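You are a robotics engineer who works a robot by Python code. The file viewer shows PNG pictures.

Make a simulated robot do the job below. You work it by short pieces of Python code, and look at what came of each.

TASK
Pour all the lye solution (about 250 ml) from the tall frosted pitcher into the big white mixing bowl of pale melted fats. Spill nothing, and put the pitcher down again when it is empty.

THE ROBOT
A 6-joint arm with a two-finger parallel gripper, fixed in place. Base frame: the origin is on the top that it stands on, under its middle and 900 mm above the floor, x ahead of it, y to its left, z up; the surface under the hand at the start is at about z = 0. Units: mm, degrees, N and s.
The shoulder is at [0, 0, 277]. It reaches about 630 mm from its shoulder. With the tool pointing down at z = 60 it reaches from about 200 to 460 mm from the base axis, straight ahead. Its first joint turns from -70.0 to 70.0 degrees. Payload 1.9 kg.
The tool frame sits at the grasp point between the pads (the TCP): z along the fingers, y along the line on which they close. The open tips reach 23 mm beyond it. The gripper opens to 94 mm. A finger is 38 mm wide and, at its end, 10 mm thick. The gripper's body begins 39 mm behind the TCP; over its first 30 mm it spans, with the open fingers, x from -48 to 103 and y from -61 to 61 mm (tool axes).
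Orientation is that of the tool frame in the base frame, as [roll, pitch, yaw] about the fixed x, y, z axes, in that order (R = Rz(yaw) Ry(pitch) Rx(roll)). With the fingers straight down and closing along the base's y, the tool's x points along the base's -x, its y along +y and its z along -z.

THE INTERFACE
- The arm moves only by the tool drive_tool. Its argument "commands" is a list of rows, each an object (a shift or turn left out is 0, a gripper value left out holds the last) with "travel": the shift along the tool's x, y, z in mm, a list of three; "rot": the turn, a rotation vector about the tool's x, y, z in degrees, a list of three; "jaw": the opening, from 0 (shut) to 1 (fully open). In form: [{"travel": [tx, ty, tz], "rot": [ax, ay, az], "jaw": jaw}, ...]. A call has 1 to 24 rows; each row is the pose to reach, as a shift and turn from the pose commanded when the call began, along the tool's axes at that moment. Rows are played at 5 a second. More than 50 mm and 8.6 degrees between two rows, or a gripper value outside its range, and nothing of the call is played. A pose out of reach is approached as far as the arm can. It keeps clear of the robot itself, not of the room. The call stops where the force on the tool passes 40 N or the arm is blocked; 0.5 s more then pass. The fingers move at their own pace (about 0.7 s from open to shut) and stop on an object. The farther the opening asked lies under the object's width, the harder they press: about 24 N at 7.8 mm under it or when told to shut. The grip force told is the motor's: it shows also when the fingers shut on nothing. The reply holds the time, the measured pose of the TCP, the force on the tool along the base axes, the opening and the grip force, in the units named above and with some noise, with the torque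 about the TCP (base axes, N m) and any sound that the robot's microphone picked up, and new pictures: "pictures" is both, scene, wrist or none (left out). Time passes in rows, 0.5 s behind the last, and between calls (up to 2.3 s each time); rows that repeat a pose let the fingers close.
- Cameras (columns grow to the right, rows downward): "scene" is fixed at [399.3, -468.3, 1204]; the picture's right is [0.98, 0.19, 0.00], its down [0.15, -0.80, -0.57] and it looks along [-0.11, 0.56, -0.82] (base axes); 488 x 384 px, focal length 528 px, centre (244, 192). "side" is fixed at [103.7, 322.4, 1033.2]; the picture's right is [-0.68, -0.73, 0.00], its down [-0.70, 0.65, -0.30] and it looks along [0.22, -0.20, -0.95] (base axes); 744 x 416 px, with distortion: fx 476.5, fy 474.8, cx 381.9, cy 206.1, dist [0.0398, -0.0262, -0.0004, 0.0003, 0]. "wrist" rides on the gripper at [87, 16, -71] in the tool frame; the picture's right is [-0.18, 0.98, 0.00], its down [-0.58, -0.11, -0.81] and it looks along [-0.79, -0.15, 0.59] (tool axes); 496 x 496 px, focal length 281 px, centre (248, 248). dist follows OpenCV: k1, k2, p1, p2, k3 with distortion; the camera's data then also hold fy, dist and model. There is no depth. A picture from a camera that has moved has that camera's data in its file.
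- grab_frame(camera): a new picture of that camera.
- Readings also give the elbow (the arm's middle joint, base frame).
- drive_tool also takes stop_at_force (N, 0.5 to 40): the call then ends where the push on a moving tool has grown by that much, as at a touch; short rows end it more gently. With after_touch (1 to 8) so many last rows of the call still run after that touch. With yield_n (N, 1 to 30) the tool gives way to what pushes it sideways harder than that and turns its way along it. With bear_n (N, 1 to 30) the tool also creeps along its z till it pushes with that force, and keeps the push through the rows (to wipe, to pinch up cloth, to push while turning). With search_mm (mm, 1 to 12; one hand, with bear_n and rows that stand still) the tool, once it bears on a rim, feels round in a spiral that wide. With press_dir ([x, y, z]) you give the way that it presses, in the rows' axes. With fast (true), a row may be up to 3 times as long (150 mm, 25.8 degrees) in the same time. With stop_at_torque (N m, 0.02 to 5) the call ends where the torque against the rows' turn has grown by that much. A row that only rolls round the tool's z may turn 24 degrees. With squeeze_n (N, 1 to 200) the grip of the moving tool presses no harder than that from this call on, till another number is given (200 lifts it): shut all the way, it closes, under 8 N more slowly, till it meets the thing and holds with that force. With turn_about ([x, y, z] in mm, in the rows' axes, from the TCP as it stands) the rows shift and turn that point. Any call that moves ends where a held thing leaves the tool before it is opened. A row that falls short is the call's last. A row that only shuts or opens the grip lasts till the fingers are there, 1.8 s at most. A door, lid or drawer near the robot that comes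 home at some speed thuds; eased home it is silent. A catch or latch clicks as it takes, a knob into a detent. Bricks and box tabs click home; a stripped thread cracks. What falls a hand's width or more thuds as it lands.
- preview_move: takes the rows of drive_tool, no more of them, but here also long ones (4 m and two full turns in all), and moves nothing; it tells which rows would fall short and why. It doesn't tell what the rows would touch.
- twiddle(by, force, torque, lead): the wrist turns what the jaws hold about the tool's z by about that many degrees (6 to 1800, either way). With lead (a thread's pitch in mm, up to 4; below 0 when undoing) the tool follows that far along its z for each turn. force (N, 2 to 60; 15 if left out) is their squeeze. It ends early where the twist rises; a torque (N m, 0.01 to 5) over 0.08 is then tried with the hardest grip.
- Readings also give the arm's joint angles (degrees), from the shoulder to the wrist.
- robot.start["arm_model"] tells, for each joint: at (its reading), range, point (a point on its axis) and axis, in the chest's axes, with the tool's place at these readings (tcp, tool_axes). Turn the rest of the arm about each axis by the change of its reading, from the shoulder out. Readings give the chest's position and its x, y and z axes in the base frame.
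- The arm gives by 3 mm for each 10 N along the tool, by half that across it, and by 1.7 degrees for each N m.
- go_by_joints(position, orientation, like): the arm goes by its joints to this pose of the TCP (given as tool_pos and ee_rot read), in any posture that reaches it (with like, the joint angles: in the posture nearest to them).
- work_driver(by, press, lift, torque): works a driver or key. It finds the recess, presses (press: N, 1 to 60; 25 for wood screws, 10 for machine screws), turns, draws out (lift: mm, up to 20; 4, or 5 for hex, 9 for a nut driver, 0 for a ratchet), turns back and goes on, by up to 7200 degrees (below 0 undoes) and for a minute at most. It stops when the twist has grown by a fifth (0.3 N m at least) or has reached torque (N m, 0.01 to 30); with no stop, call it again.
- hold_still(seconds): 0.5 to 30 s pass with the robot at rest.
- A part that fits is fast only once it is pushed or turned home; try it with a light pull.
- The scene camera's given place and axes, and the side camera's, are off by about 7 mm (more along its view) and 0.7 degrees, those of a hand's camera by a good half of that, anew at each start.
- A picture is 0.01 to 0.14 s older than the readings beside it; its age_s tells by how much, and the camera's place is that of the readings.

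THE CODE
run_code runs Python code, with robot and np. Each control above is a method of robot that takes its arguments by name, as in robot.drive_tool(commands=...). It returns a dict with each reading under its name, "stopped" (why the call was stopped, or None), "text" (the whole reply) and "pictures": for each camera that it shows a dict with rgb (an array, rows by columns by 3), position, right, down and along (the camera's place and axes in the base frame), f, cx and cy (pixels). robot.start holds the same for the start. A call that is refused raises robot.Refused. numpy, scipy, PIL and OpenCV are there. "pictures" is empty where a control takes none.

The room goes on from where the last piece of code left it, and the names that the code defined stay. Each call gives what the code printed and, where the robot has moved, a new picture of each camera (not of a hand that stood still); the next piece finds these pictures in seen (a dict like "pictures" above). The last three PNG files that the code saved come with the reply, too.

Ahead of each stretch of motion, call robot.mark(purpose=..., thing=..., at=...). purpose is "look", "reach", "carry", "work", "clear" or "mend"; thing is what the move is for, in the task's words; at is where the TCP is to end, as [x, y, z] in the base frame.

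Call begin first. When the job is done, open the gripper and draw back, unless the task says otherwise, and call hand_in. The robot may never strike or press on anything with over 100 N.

Request:
begin()

```text
The code runs in /workdir/runs/start0.
t: 0.0
tool_pos: [158.6, 233.1, 343.6]
ee_rot: [179.9, -0.1, 180.0]
ft_force: [-0.4, -0.5, -0.9]
torque: [-0.01, 0.01, 0.01]
opening: 93.9
gripper_force: 0.1
joint angles: [-55.6, 12.2, 0.0, 88.3, -28.7, 95.2, 26.8]
elbow: [44.3, 63.5, 523.4]
chest position: [-0.3, 0.9, 276.8]
chest axes: [[1.0, 0.0, 0.0], [0.0, 1.0, 0.0], [0.0, 0.0, 1.0]]
at 0 s; pictures: scene, wrist, side
```

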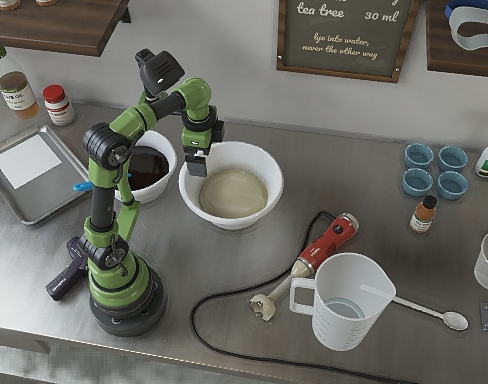

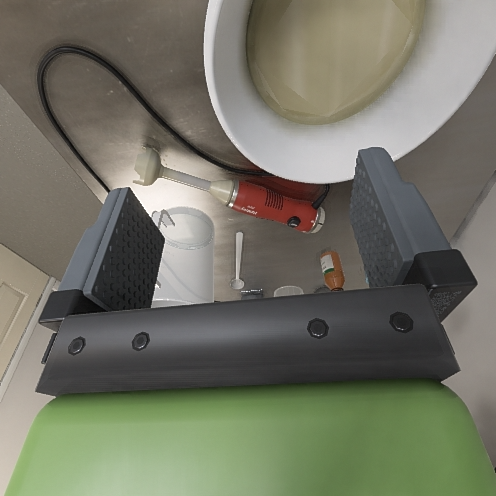

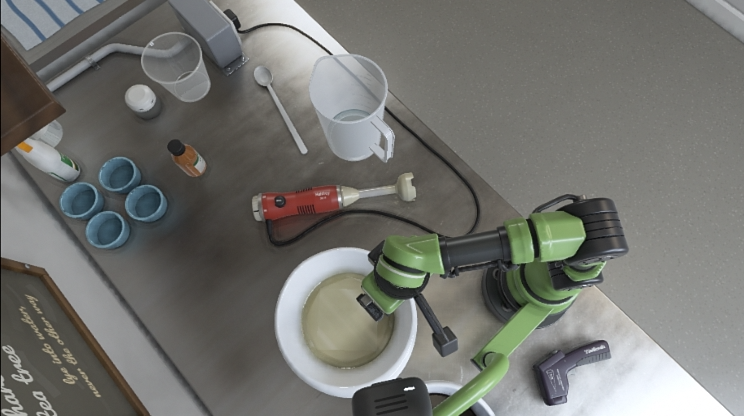

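```python
import numpy as np, cv2, json
from PIL import Image
S=robot.start
print(S.keys())
for k,v in S.items():
    if k not in('pictures',): print(k, v)
for k,p in S['pictures'].items():
    print(k,{a:(b if a!='rgb' else b.shape) for a,b in p.items()})
def zoom(p,box,s,name):
    im=Image.fromarray(p['rgb'] if isinstance(p,dict) else p).crop(box)
    im=im.resize((int(im.width*s),int(im.height*s)),Image.BICUBIC); im.save(name)
zoom(S['pictures']['scene'],(270,230,430,370),7,'a.png')
zoom(S['pictures']['side'],(285,35,425,185),7,'b.png')
zoom(S['pictures']['wrist'],(120,180,260,320),7,'c.png')
```

```text
dict_keys(['stopped', 'text', 't', 'tool_pos', 'ee_rot', 'ft_force', 'torque', 'opening', 'gripper_force', 'joint angles', 'elbow', 'chest position', 'chest axes', 'pictures', 'arm_model'])
stopped None
text t: 0.0
tool_pos: [158.6, 233.1, 343.6]
ee_rot: [179.9, -0.1, 180.0]
ft_force: [-0.4, -0.5, -0.9]
torque: [-0.01, 0.01, 0.01]
opening: 93.9
gripper_force: 0.1
joint angles: [-55.6, 12.2, 0.0, 88.3, -28.7, 95.2, 26.8]
elbow: [44.3, 63.5, 523.4]
chest position: [-0.3, 0.9, 276.8]
chest axes: [[1.0, 0.0, 0.0], [0.0, 1.0, 0.0], [0.0, 0.0, 1.0]]
t 0.0
tool_pos [158.6, 233.1, 343.6]
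ee_rot [179.9, -0.1, 180.0]
ft_force [-0.4, -0.5, -0.9]
torque [-0.01, 0.01, 0.01]
opening 93.9
gripper_force 0.1
joint angles [-55.6, 12.2, 0.0, 88.3, -28.7, 95.2, 26.8]
elbow [44.3, 63.5, 523.4]
chest position [-0.3, 0.9, 276.8]
chest axes [[1.0, 0.0, 0.0], [0.0, 1.0, 0.0], [0.0, 0.0, 1.0]]
arm_model {'at': [-55.56, 12.16, 0.0, 88.26, -28.66, 95.23, 26.82], 'range': [[-68.0, 68.0], [-84.0, 118.0], [0.0, 0.0], [2.0, 147.0], [-164.0, 164.0], [-164.0, 164.0], [-172.0, 172.0]], 'point': [[0.0, 0.0, -107.0], [0.0, 0.0, 0.0], [9.2, 13.4, 75.6], [44.1, 64.4, 246.7], [82.6, 120.5, 259.0], [159.2, 232.2, 234.1], [159.2, 232.3, 174.1]], 'axis': [[0.0, 0.0, -1.0], [-0.8247, 0.5655, 0.0], [0.0, 0.0, 0.0], [-0.8247, 0.5655, 0.0], [0.5562, 0.8112, -0.1807], [-0.3909, 0.7735, -0.4989], [-0.0003, 0.0015, -1.0]], 'slides': [False, False, False, False, False, False, False], 'tcp': [159.1, 232.4, 67.1], 'tool_axes': [[-1.0, -0.0001, 0.0003], [-0.0001, 1.0, 0.0015], [-0.0003, 0.0015, -1.0]]}
scene {'position': array([ 399.3, -468.3, 1204. ]), 'right': array([0.9821, 0.1883, 0.    ]), 'down': array([ 0.1541, -0.8038, -0.5746]), 'along': array([-0.1082,  0.5644, -0.8184]), 'f': 527.5, 'cx': 244.0, 'cy': 192.0, 'age_s': 0.064, 'rgb': (384, 488, 3)}
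wrist {'position': array([ 71.6, 247.9, 414.6]), 'right': array([0.1837, 0.983 , 0.0014]), 'down': array([ 0.5817, -0.1098,  0.806 ]), 'along': array([ 0.7924, -0.1473, -0.592 ]), 'f': 280.6, 'cx': 248.0, 'cy': 248.0, 'age_s': 0.056, 'rgb': (496, 496, 3)}
side {'position': array([ 103.7,  322.4, 1033.2]), 'right': array([-0.6804, -0.7328,  0.    ]), 'down': array([-0.6999,  0.6498, -0.2965]), 'along': array([ 0.2173, -0.2018, -0.955 ]), 'f': 476.5, 'cx': 381.9, 'cy': 206.1, 'fy': 474.8, 'dist': array([ 0.0398, -0.0262, -0.0004,  0.0003,  0.    ]), 'model': 'radial', 'age_s': 0.071, 'rgb': (416, 744, 3)}
at 0 s; pictures: a.png, b.png, c.png
```

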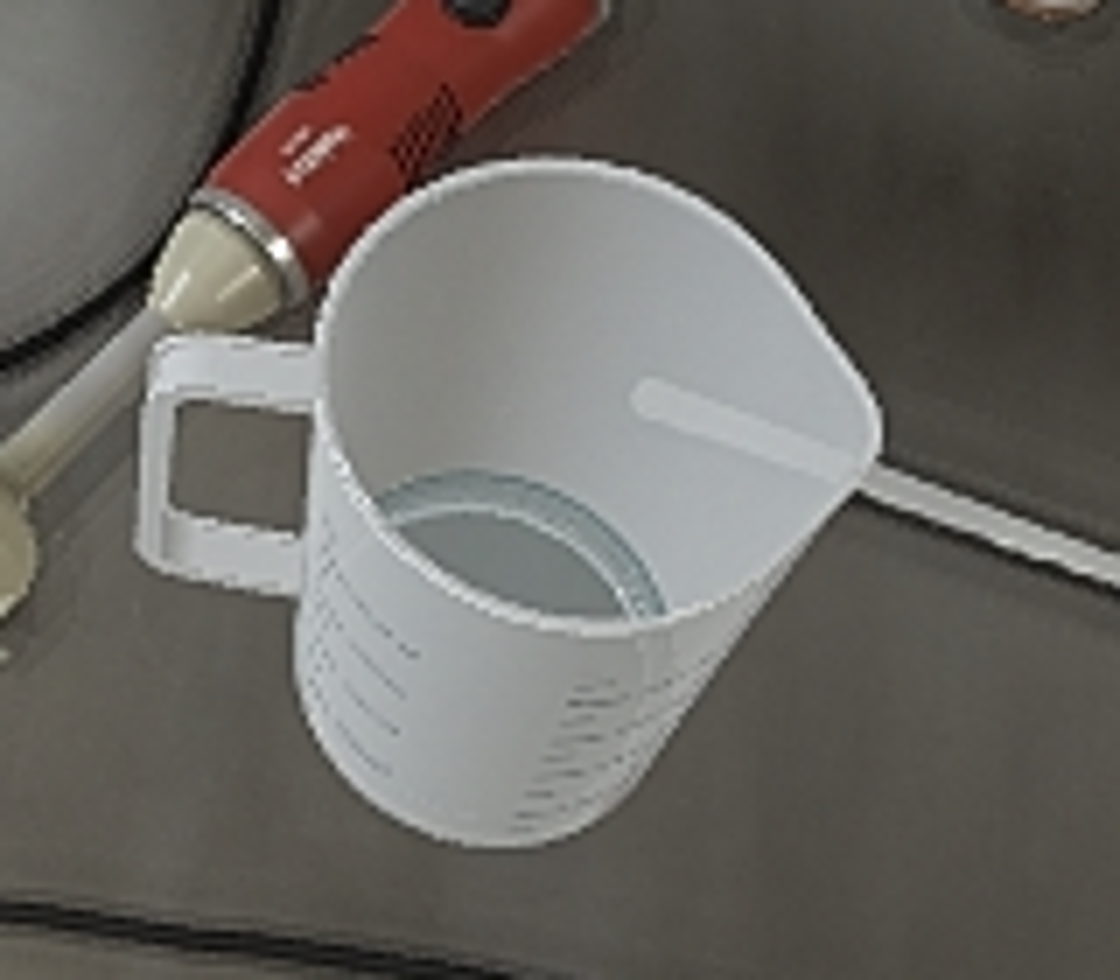

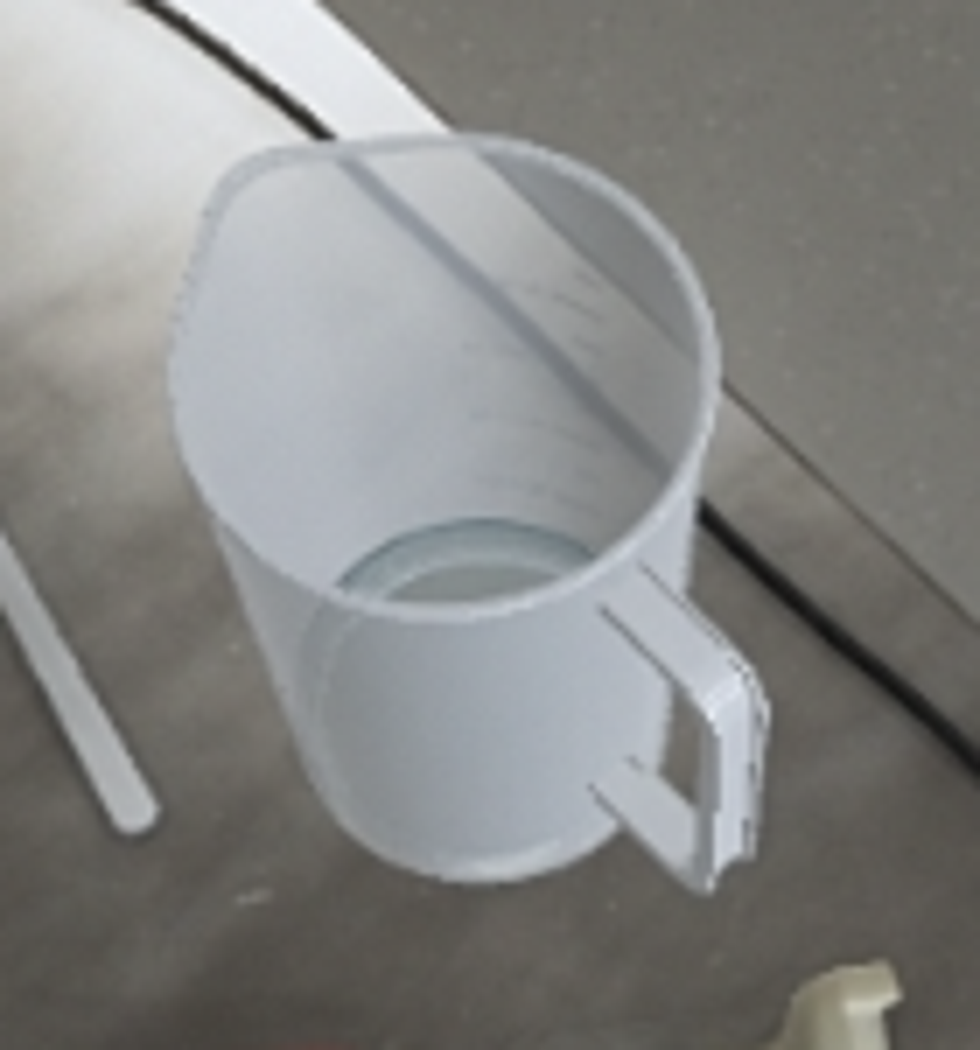

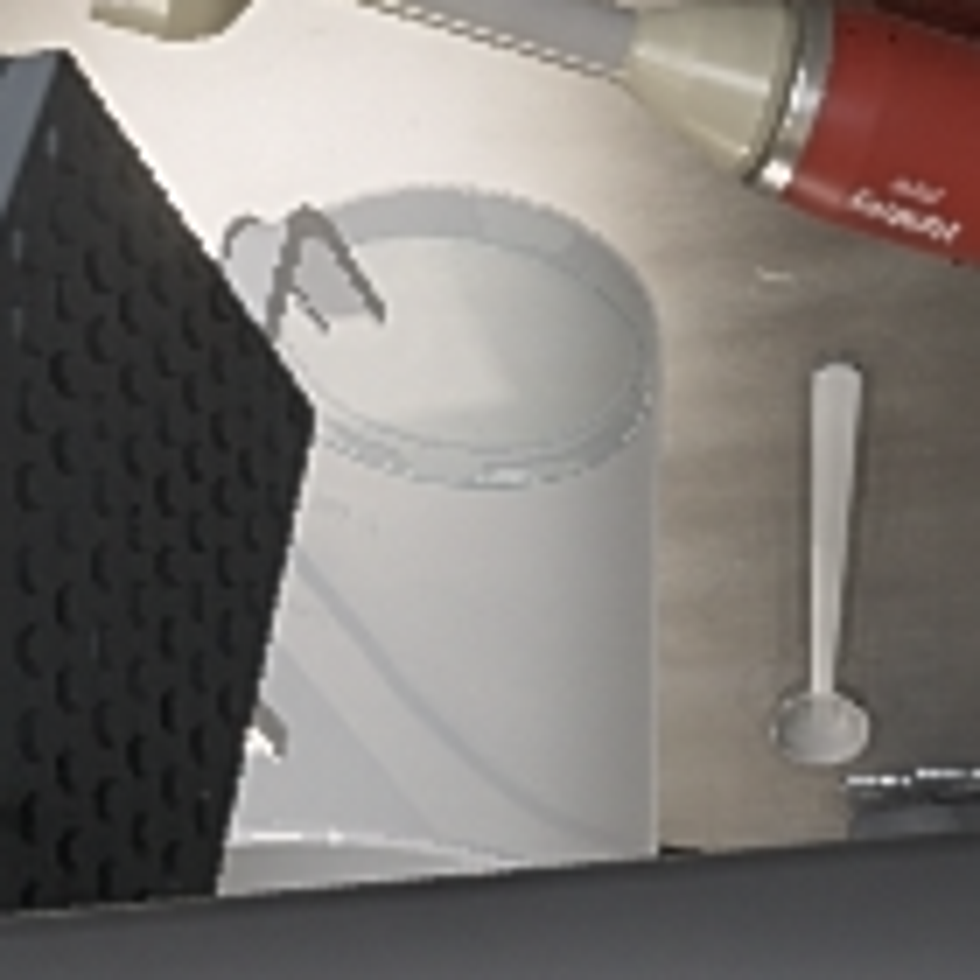

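```python
def getpic(cam):
    r=robot.grab_frame(camera=cam)
    return r['pictures'][cam] if 'pictures' in r else r
def avg(cam,n=6):
    ps=[getpic(cam) for i in range(n)]
    p=dict(ps[-1]); p['rgb']=np.mean([q['rgb'].astype(float) for q in ps],0).round().astype(np.uint8); return p
P0={c:avg(c) for c in('scene','side','wrist')}
def Rm(p): return np.array([p['right'],p['down'],p['along']],float)
def KD(p):
    K=np.array([[p['f'],0,p['cx']],[0,p.get('fy',p['f']),p['cy']],[0,0,1.]]); return K,np.array(p.get('dist',np.zeros(5)),float)
def proj(p,X):
    X=np.atleast_2d(X).astype(float); c=(X-p['position'])@Rm(p).T
    K,D=KD(p); uv,_=cv2.projectPoints(c,np.zeros(3),np.zeros(3),K,D); return uv.reshape(-1,2)
def ray(p,uv):
    K,D=KD(p); n=cv2.undistortPoints(np.array(uv,float).reshape(-1,1,2),K,D).reshape(-1,2)
    d=np.c_[n,np.ones(len(n))]@Rm(p); return d/np.linalg.norm(d,axis=1)[:,None]
def onz(p,uv,z):
    d=ray(p,uv); return p['position']+d*((z-p['position'][2])/d[:,2])[:,None]
def tri(*obs):
    A=np.zeros((3,3));b=np.zeros(3)
    for p,uv in obs:
        d=ray(p,uv)[0];M=np.eye(3)-np.outer(d,d);A+=M;b+=M@p['position']
    X=np.linalg.solve(A,b)
    return X.round(1),[ (proj(p,X)[0]-uv).round(1) for p,uv in obs]
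zoom(P0['scene'],(0,0,488,384),3,'a.png')
zoom(P0['side'],(0,0,744,416),2.4,'b.png')
zoom(P0['wrist'],(0,0,496,496),2.4,'c.png')
```

```text
at 0 s; pictures: a.png, b.png, c.png
```

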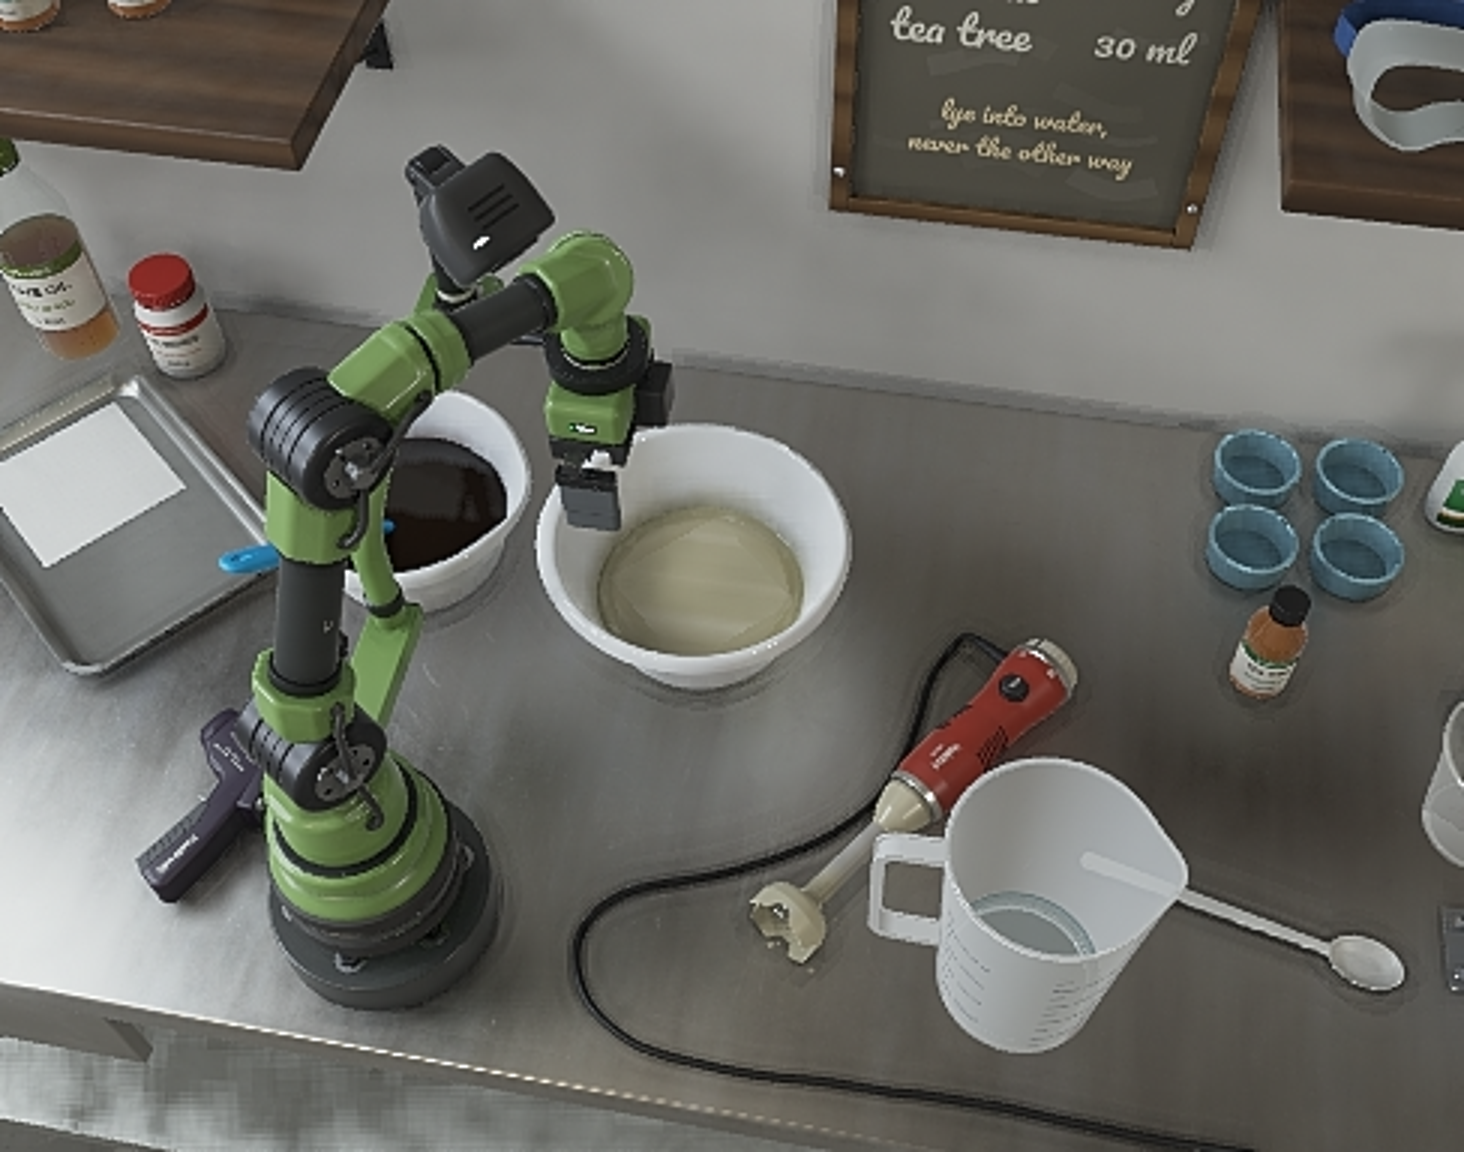

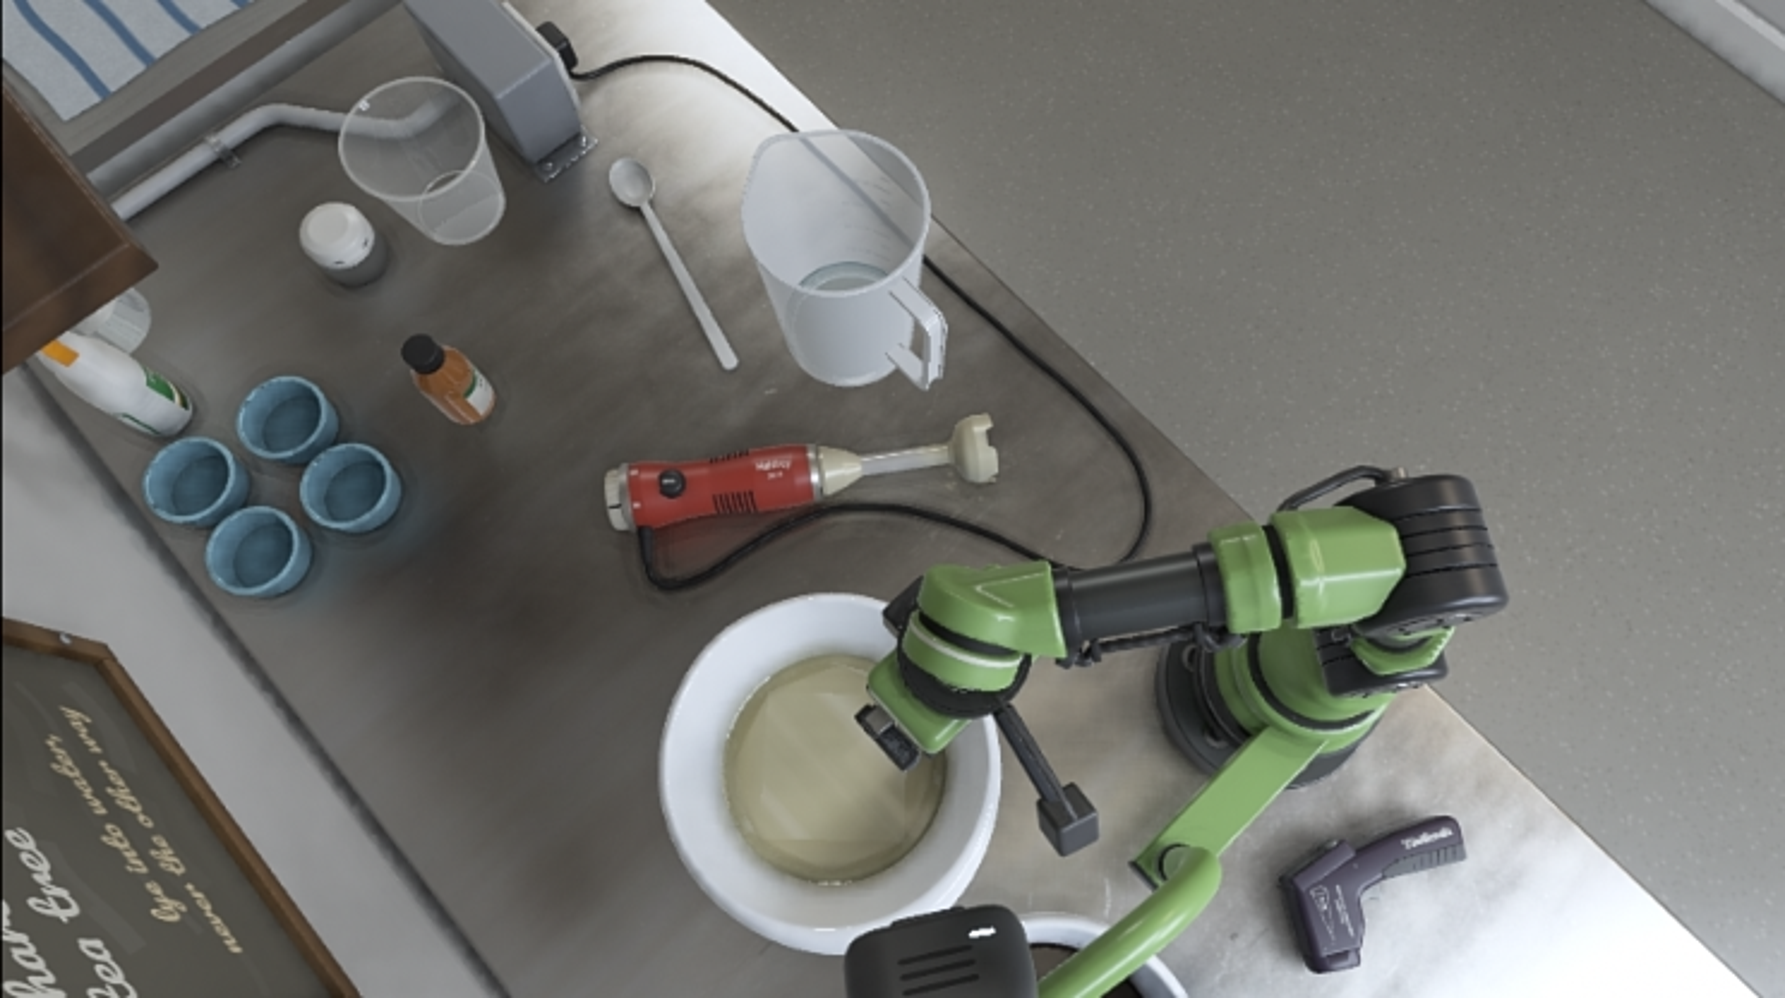

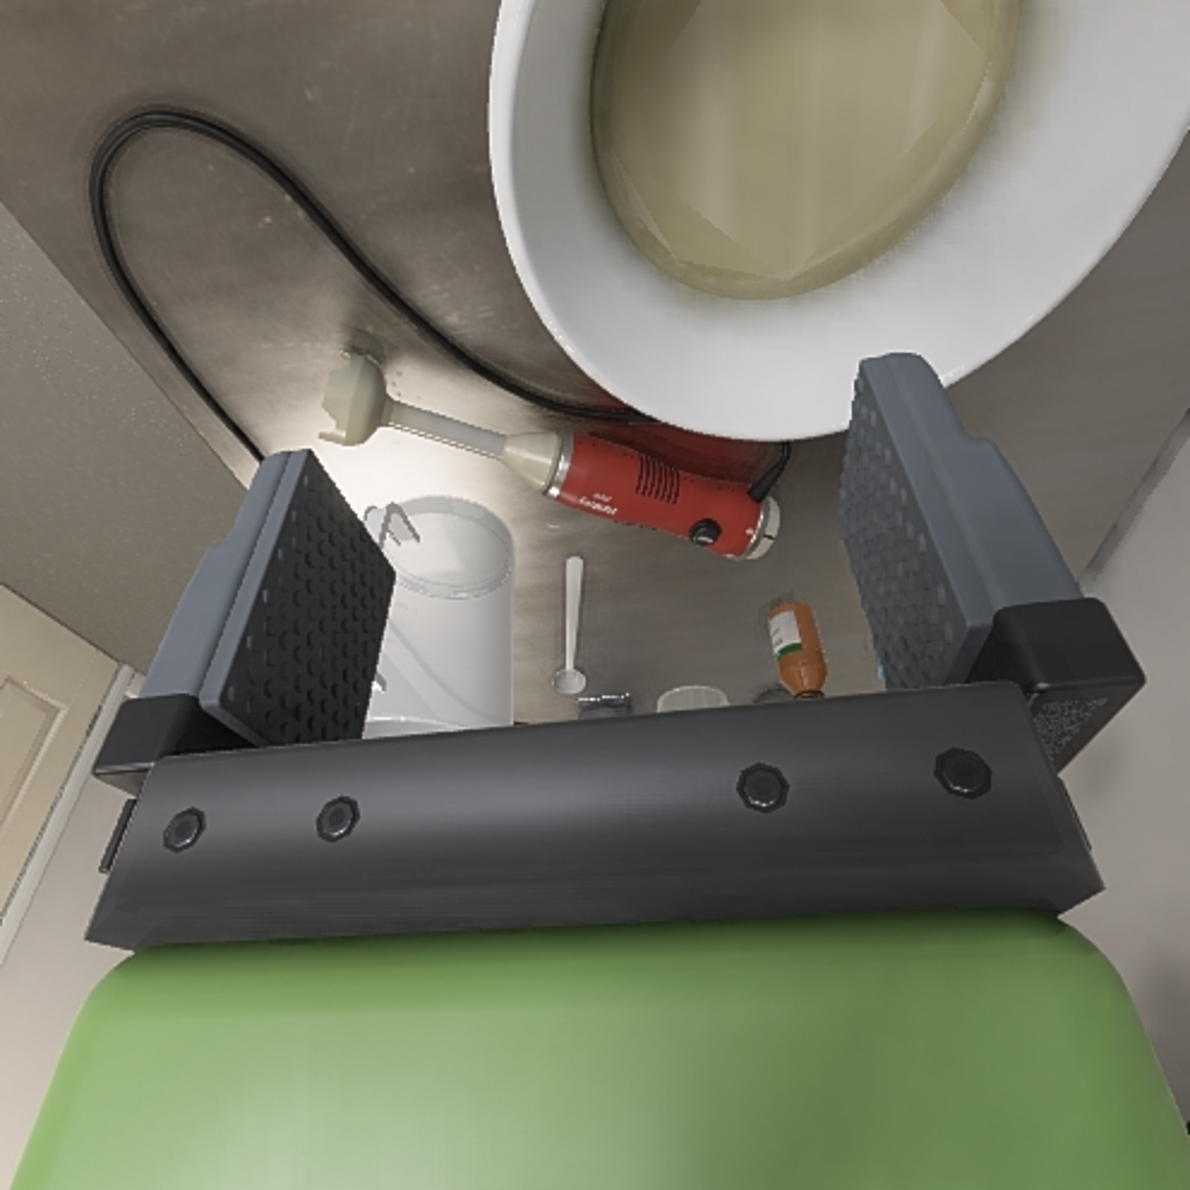

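```python
from scipy.optimize import least_squares
sc,sd,wr=P0['scene'],P0['side'],P0['wrist']
A=lambda x,y:np.array([270+x/7,230+y/7]); B=lambda x,y:np.array([285+x/7,35+y/7]); C=lambda x,y:np.array([120+x/7,180+y/7])
a3=lambda x,y:np.array([x/3,y/3]); b3=lambda x,y:np.array([x/2.4,y/2.4])
print('spout',tri((sc,A(880,430)),(sd,B(232,170))))
print('spoon bowl',tri((sc,a3(1367,962)),(sd,b3(631,182)),(wr,b3(569,681))))
print('spoon end',tri((sc,A(636,394)),(sd,B(138,830)),(wr,C(838,365))))
print('blender btn',tri((sc,a3(1014,686)),(sd,b3(671,483)),(wr,b3(706,535))))
print('bottle cap',tri((sc,a3(1291,600)),(sd,b3(420,350))))
print('cup',tri((sc,a3(1252,537)),(sd,b3(349,486))))
print('cup',tri((sc,a3(1256,461)),(sd,b3(252,550))))
print('head led',tri((sc,a3(481,242)),(sd,b3(982,932))))
print('mast foot',tri((sc,a3(385,605)),(sd,b3(1180,860))))
def fitcirc(obs,x0,zfix=None):
    def res(x):
        z=x[3] if zfix is None else zfix
        return np.concatenate([np.linalg.norm(onz(p,uv,z)[:,:2]-x[:2],axis=1)-x[2] for p,uv in obs])
    r=least_squares(res,x0); return r.x.round(1),r.fun.round(1)
rim_sc=[A(*q) for q in[(316,345),(345,258),(420,185),(540,153),(650,170),(740,225),(325,440),(385,535),(480,605),(590,635),(680,620)]]
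rim_sd=[B(*q) for q in[(480,132),(590,160),(680,245),(721,360),(690,490),(600,585),(460,622),(330,598),(225,520),(172,400)]]
print('rim',fitcirc([(sc,rim_sc),(sd,rim_sd)],[450,0,65,190]))
base_sc=[A(*q) for q in[(297,660),(320,740),(400,820),(500,850),(580,830),(630,785)]]
base_sd=[B(*q) for q in[(320,800),(380,860),(480,885),(570,862),(615,830)]]
base_wr=[C(*q) for q in[(340,200),(430,185),(540,200),(620,250),(660,320)]]
for o in [(sc,base_sc),(sd,base_sd),(wr,base_wr)]: print('base',fitcirc([o],[450,0,55],0))
print('base all',fitcirc([(sc,base_sc),(sd,base_sd),(wr,base_wr)],[450,0,55,0]))
bw_sc=[a3(*q) for q in[(536,540),(560,610),(620,658),(700,675),(780,655),(835,595),(851,540),(830,478),(770,435),(700,421)]]
bw_sd=[b3(*q) for q in[(659,770),(680,690),(740,622),(830,592),(1001,770),(975,860),(700,888),(760,937),(830,952)]]
bw_wr=[b3(*q) for q in[(498,10),(488,130),(510,270),(580,370),(680,428),(780,441),(1000,350),(1100,255),(1180,145)]]
print('bowl',fitcirc([(sc,bw_sc),(sd,bw_sd),(wr,bw_wr)],[200,250,120,120]))
print('bowl',fitcirc([(sc,bw_sc),(sd,bw_sd)],[200,250,120,120]))
print('bowl',fitcirc([(sc,bw_sc),(wr,bw_wr)],[200,250,120,120]))
zoom(sc,(280,265,330,325),16,'a.png')
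zoom(sd,(360,105,405,170),16,'b.png')
zoom(wr,(140,195,190,300),10,'c.png')
```

```text
spout (array([612.8,  32. , 204.2]), [array([-2.9,  1.1]), array([-2.8, -1.7])])
spoon bowl (array([ 7.97e+02,  8.51e+01, -1.00e-01]), [array([-3.7,  0.9]), array([-1.3, -3.9]), array([ 1.8, -0.6])])
spoon end (array([572.8, 140.7, -12.8]), [array([-3. ,  0.1]), array([-0.9, -4.4]), array([ 2.4, -1.5])])
blender btn (array([498.6, 265.2,  41.9]), [array([-2.2, -0.2]), array([-1.3, -4.1]), array([ 1.7, -2.1])])
bottle cap (array([718.6, 356.9,  97.2]), [array([-1.3,  0.6]), array([-1.6, -0.9])])
cup (array([709.4, 490.7,   6. ]), [array([-1.4,  0.7]), array([-1.9, -0.9])])
cup (array([716.4, 590.2,   2.9]), [array([-0.4,  0.2]), array([-0.6, -0.3])])
head led (array([ 58. , 327. , 415.2]), [array([-2.8,  0.1]), array([-4.4, -2.5])])
mast foot (array([-25.1, 186.4, 133.7]), [array([-4.2, -0.1]), array([-5.3, -3. ])])
rim (array([522.6,  31.3,  77.1, 205.5]), array([-8.2, -6.9, -3.8,  0.1,  3.8,  5.1, -7.4, -6.6, -3.8, -0.2,  0.7,
       -2.1,  2.2,  3.7,  6.6,  8.6,  9.7,  5.9,  1.5, -3.1, -5.9]))
base (array([-125312.1, -613217. ,  625980.7]), array([ 19.7,  -3.9, -19.7, -16.7,  -0.2,  20.8]))
base (array([510.2,  36.5,  61.9]), array([-0.1,  0.2, -0.1, -0.2,  0.1]))
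base (array([516.9,  26. ,  61. ]), array([ 0.4, -0.9,  0.7, -0.2, -0.1]))
base all (array([523.6,  30.4,  68.1,   2.7]), array([-13.7,  -9.4,  -3.3,   2.4,   4.2,   3.7,  -1.2,   5.3,   9.1,
         9.3,   8.2,   3. ,   0.8,  -0.8,  -6.2, -11.7]))
bowl (array([206.9, 321.7, 138.3, 108.1]), array([-10. ,  -9.5,  -3.8,   3. ,   6.8,   2.7,   4.3,   3.5,  -3. ,
        -8.3,  -4.8,  -9.6, -12.1, -11.5,  -1.3,   3.5,   2.4,   8.3,
        10.8,   2.2,   1.8,   4.8,   4.6,   5.6,   7.4,   1.8,  -0.3,
         0.5]))
bowl (array([205.8, 331.1, 137.9,  89.6]), array([-6. , -8.3, -4.5,  1.5,  5.4,  2.4,  5.6,  7. ,  2.5, -1.6, -7.3,
       -7.5, -4.7,  0.1,  5.9,  5.8, -4. ,  1.9,  5.8]))
bowl (array([214.2, 317.6, 136. , 110.5]), array([-1.6, -4.4, -2.5,  1. ,  2.4, -2.5, -0. ,  1.7, -1.2, -3. ,  5.1,
        2.3,  1.7, -1.6, -2.2, -0. , -0.6,  0.8,  4.5]))
at 0 s; pictures: a.png, b.png, c.png
```

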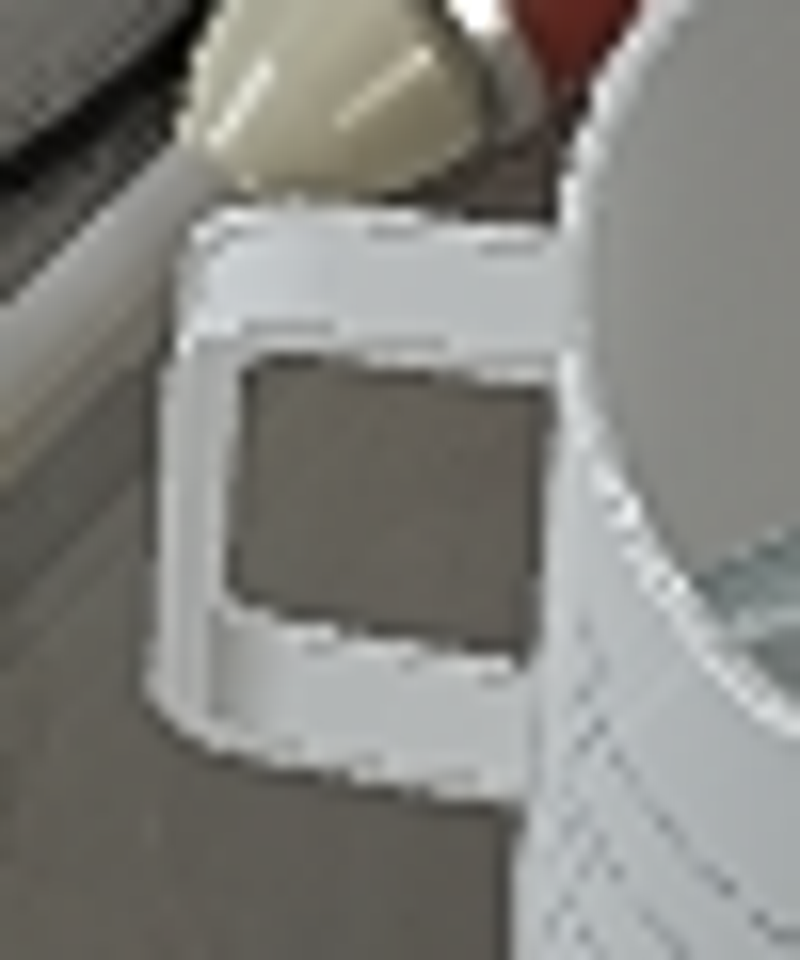

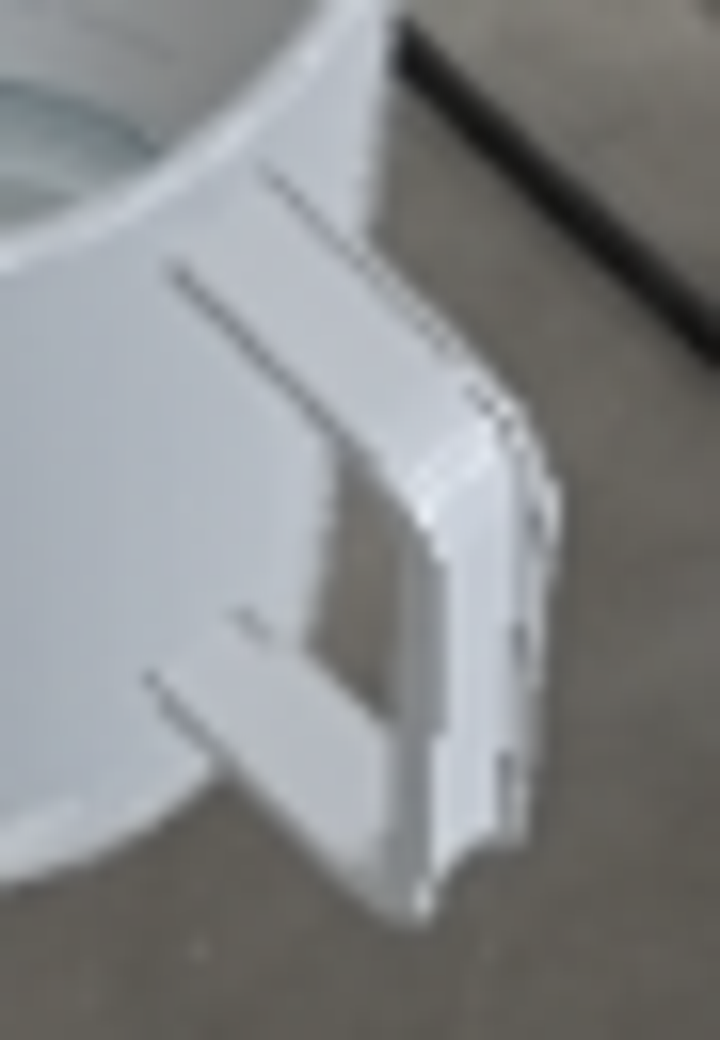

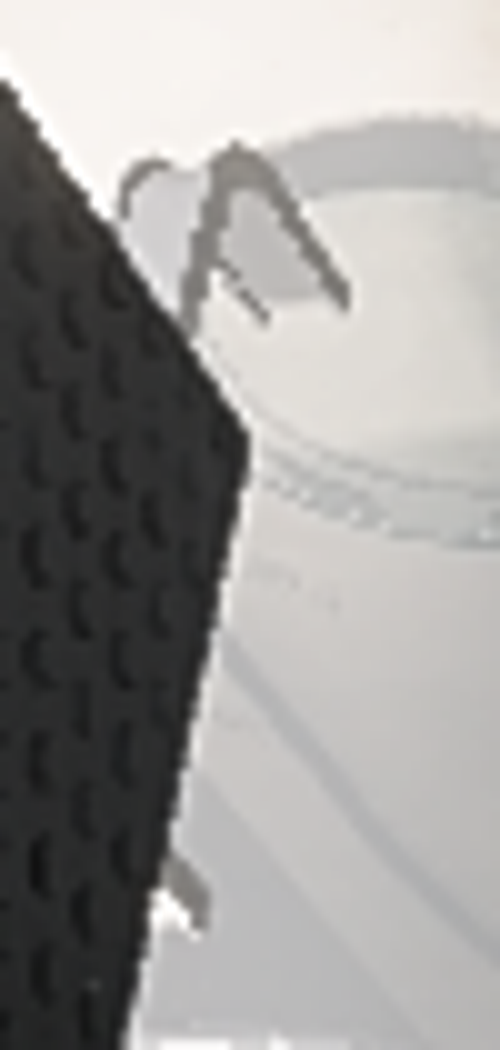

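```python
zoom(sc,(120,35,300,235),6,'a.png')
zoom(sd,(265,225,545,416),5,'b.png')
zoom(sc,(40,220,200,345),7,'c.png')
for n,X in dict(tcp=[158.6,233.1,343.6],cam=[71.6,247.9,414.6],wrist=[159,233,511],elbow=[44.3,63.5,523.4],sh=[0,0,277],o=[0,0,0]).items():
    print(n,(proj(sc,X)[0]-[120,35])*6,(proj(sd,X)[0]-[265,225])*5,(proj(sc,X)[0]-[40,220])*7)
```

```text
tcp [450.79674884 642.68775343] [681.79242756 278.25316179] [1085.92954031 -545.19762099]
cam [198.95260307 438.87998741] [889.60199055 531.62746491] [ 792.11137025 -782.97334802]
wrist [411.34704748 293.8167683 ] [710.22763858 166.19005228] [1039.90488872 -952.21377032]
elbow [-134.24903528  620.06674069] [1633.88415434   16.60269961] [ 403.37612551 -571.58880253]
sh [-158.36136788 1223.13117563] [1546.53681299  178.05167799] [375.24507081 131.98637157]
o [-1.37410859e-01  1.56347815e+03] [1297.86272811  297.87219324] [559.83968733 529.05783662]
at 0 s; pictures: a.png, b.png, c.png
```

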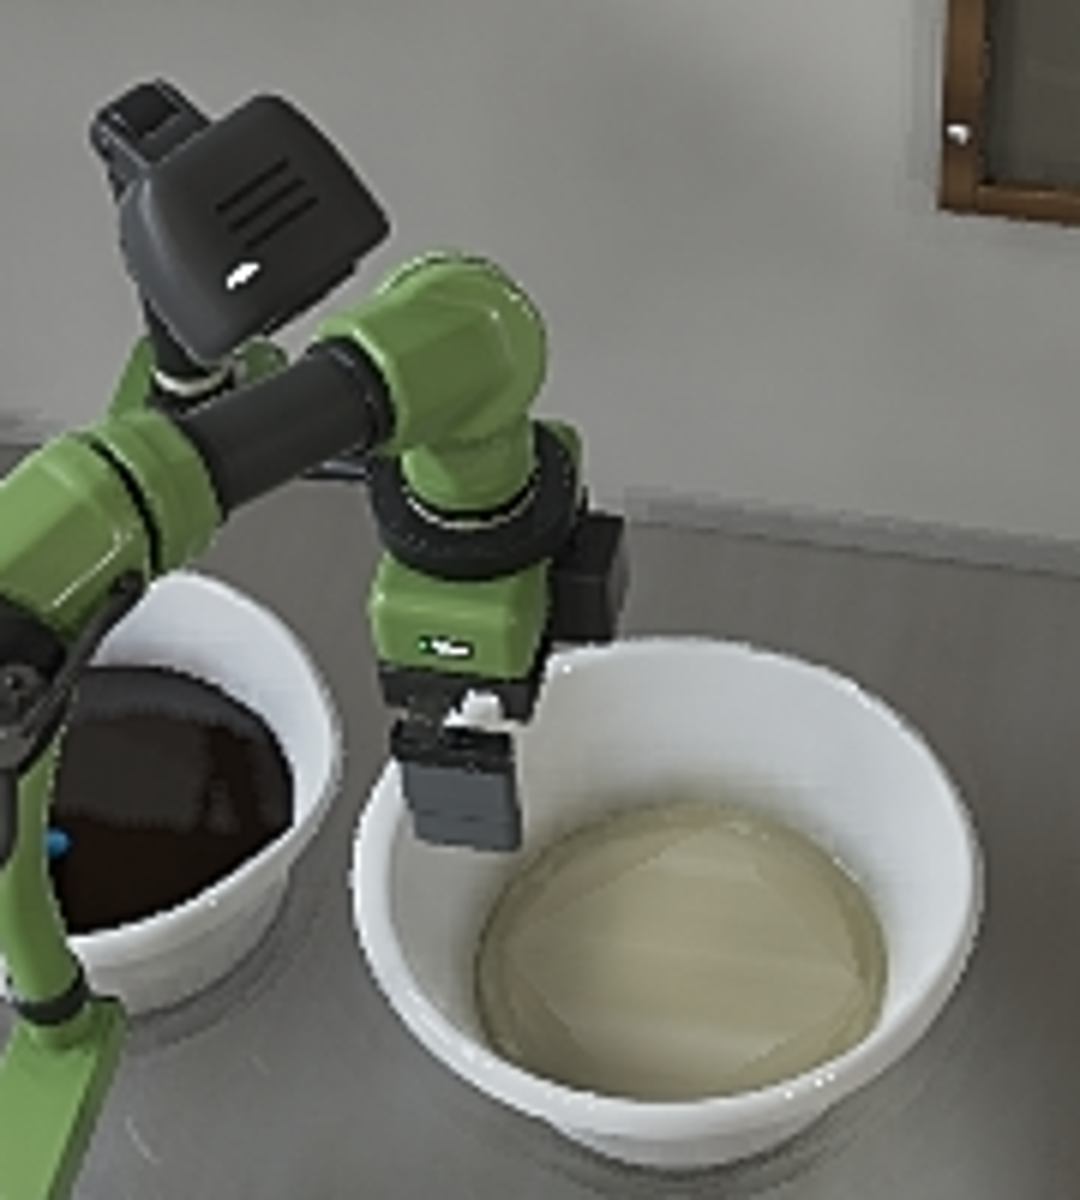

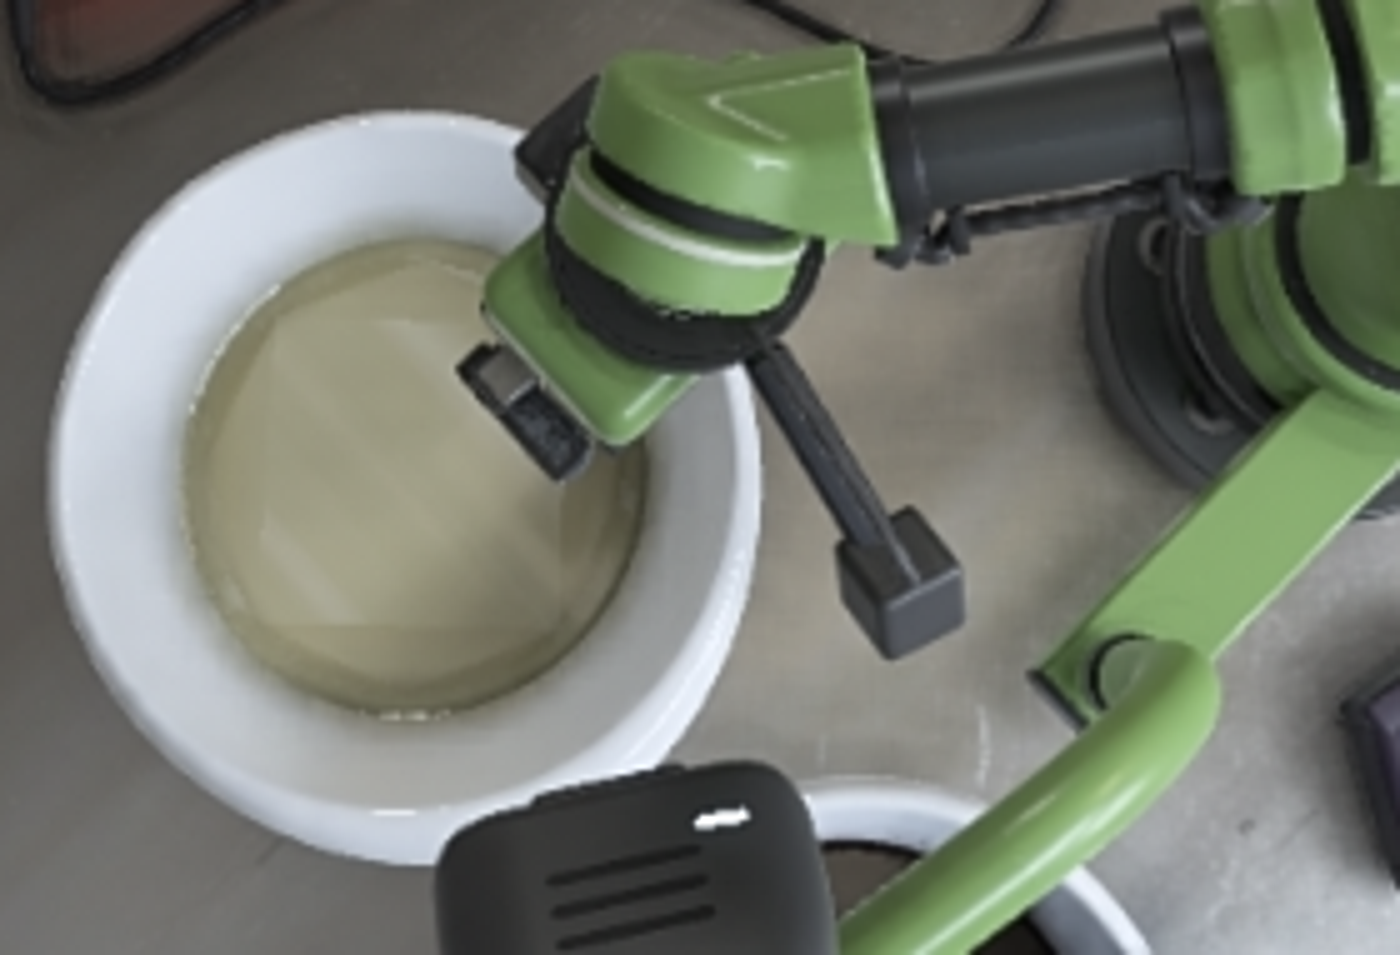

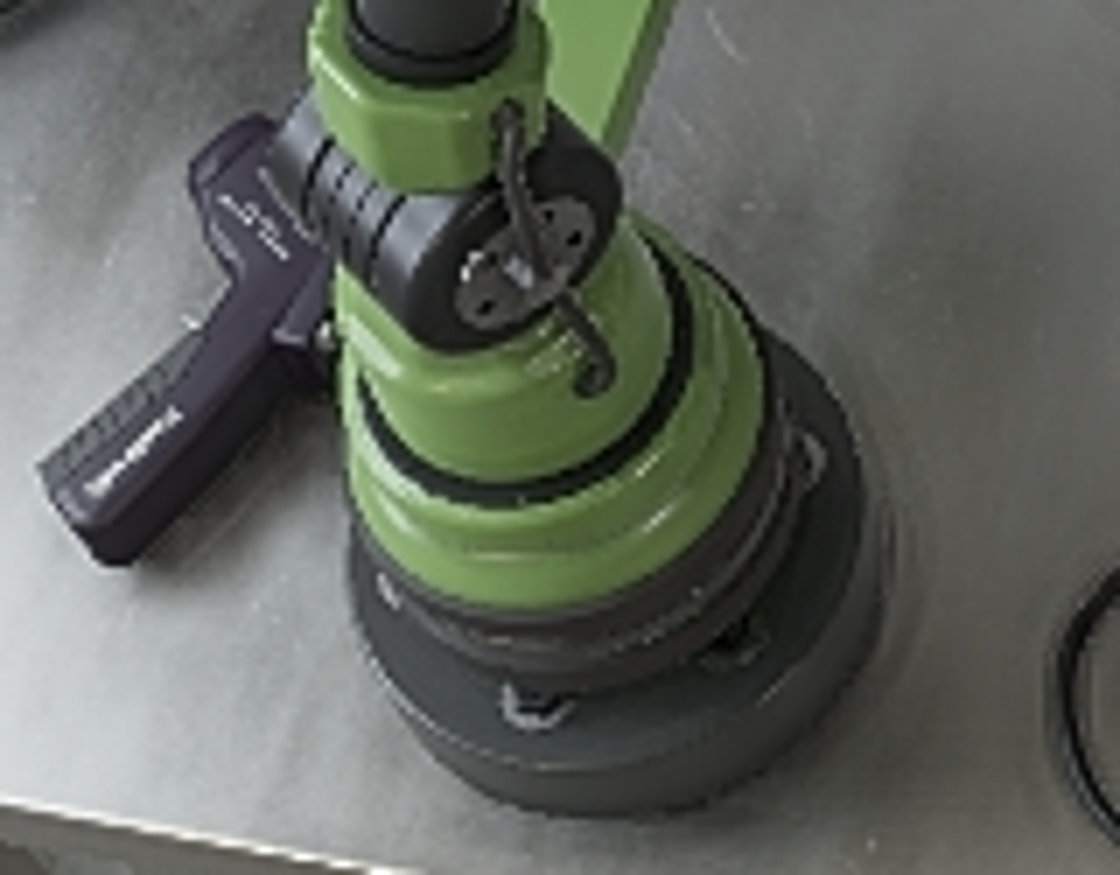

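```python
from scipy.spatial.transform import Rotation as Rot
def adj(p,d):
    q=dict(p); R=Rot.from_rotvec(np.radians(d[3:])).as_matrix()
    q['position']=p['position']+d[:3]
    for k in('right','down','along'): q[k]=R@p[k]
    return q
def toolR(rpy): return Rot.from_euler('xyz',rpy,degrees=True).as_matrix()
a6=lambda x,y:np.array([120+x/6,35+y/6]); b5=lambda x,y:np.array([265+x/5,225+y/5]); c7=lambda x,y:np.array([40+x/7,220+y/7])
a16=lambda x,y:np.array([280+x/16,265+y/16]); b16=lambda x,y:np.array([360+x/16,105+y/16]); c10=lambda x,y:np.array([140+x/10,195+y/10])
R0=toolR(S['ee_rot']);T0=np.array(S['tool_pos'])
for t in ([19,-47,23],[-19,-47,23],[19,47,23],[-19,47,23],[19,-57,23],[-19,-57,23]):
    X=T0+R0@t; print(t,proj(wr,X)[0]*2.4,(proj(sc,X)[0]-[120,35])*6)
# back-project gripper features in the tool frame
def wr_tool(uv,axis,val,p=wr,R=R0,T=T0):
    o=R.T@(p['position']-T); d=R.T@ray(p,uv)[0]; return (o+d*(val-o[axis])/d[axis]).round(1)
print('pad corners',wr_tool(b3(308,450),1,-47),wr_tool(b3(395,573),1,-47),wr_tool(b3(862,358),1,47),wr_tool(b3(838,500),1,47),wr_tool(b3(222,712),1,-47),wr_tool(b3(968,625),1,47))
print('rail',wr_tool(b3(160,758),2,-39),wr_tool(b3(1015,683),2,-39))
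zoom(wr,(30,130,480,400),3,'a.png')
zoom(wr,(0,0,496,200),3,'b.png')
```

```text
[19, -47, 23] [320.67396541 427.78480917] [371.53939978 776.93939242]
[-19, -47, 23] [407.90601519 561.52789463] [475.98490578 793.04836176]
[19, 47, 23] [878.54806688 339.93982163] [436.08007271 580.33056699]
[-19, 47, 23] [850.05263909 507.15662245] [536.02279567 595.02833928]
[19, -57, 23] [268.94816518 435.92975131] [364.31278689 798.95366354]
[-19, -57, 23] [365.69818995 566.71823881] [469.26124388 815.22468545]
pad corners [ 20.  -47.   16.2] [-14.9 -47.   16.6] [11.1 47.  29.6] [-25.5  47.   31.2] [ 18.2 -47.  -31.6] [ 11.6  47.  -25.3]
rail [ 21.5 -50.3 -39. ] [ 22.6  44.5 -39. ]
at 0 s; pictures: a.png, b.png
```

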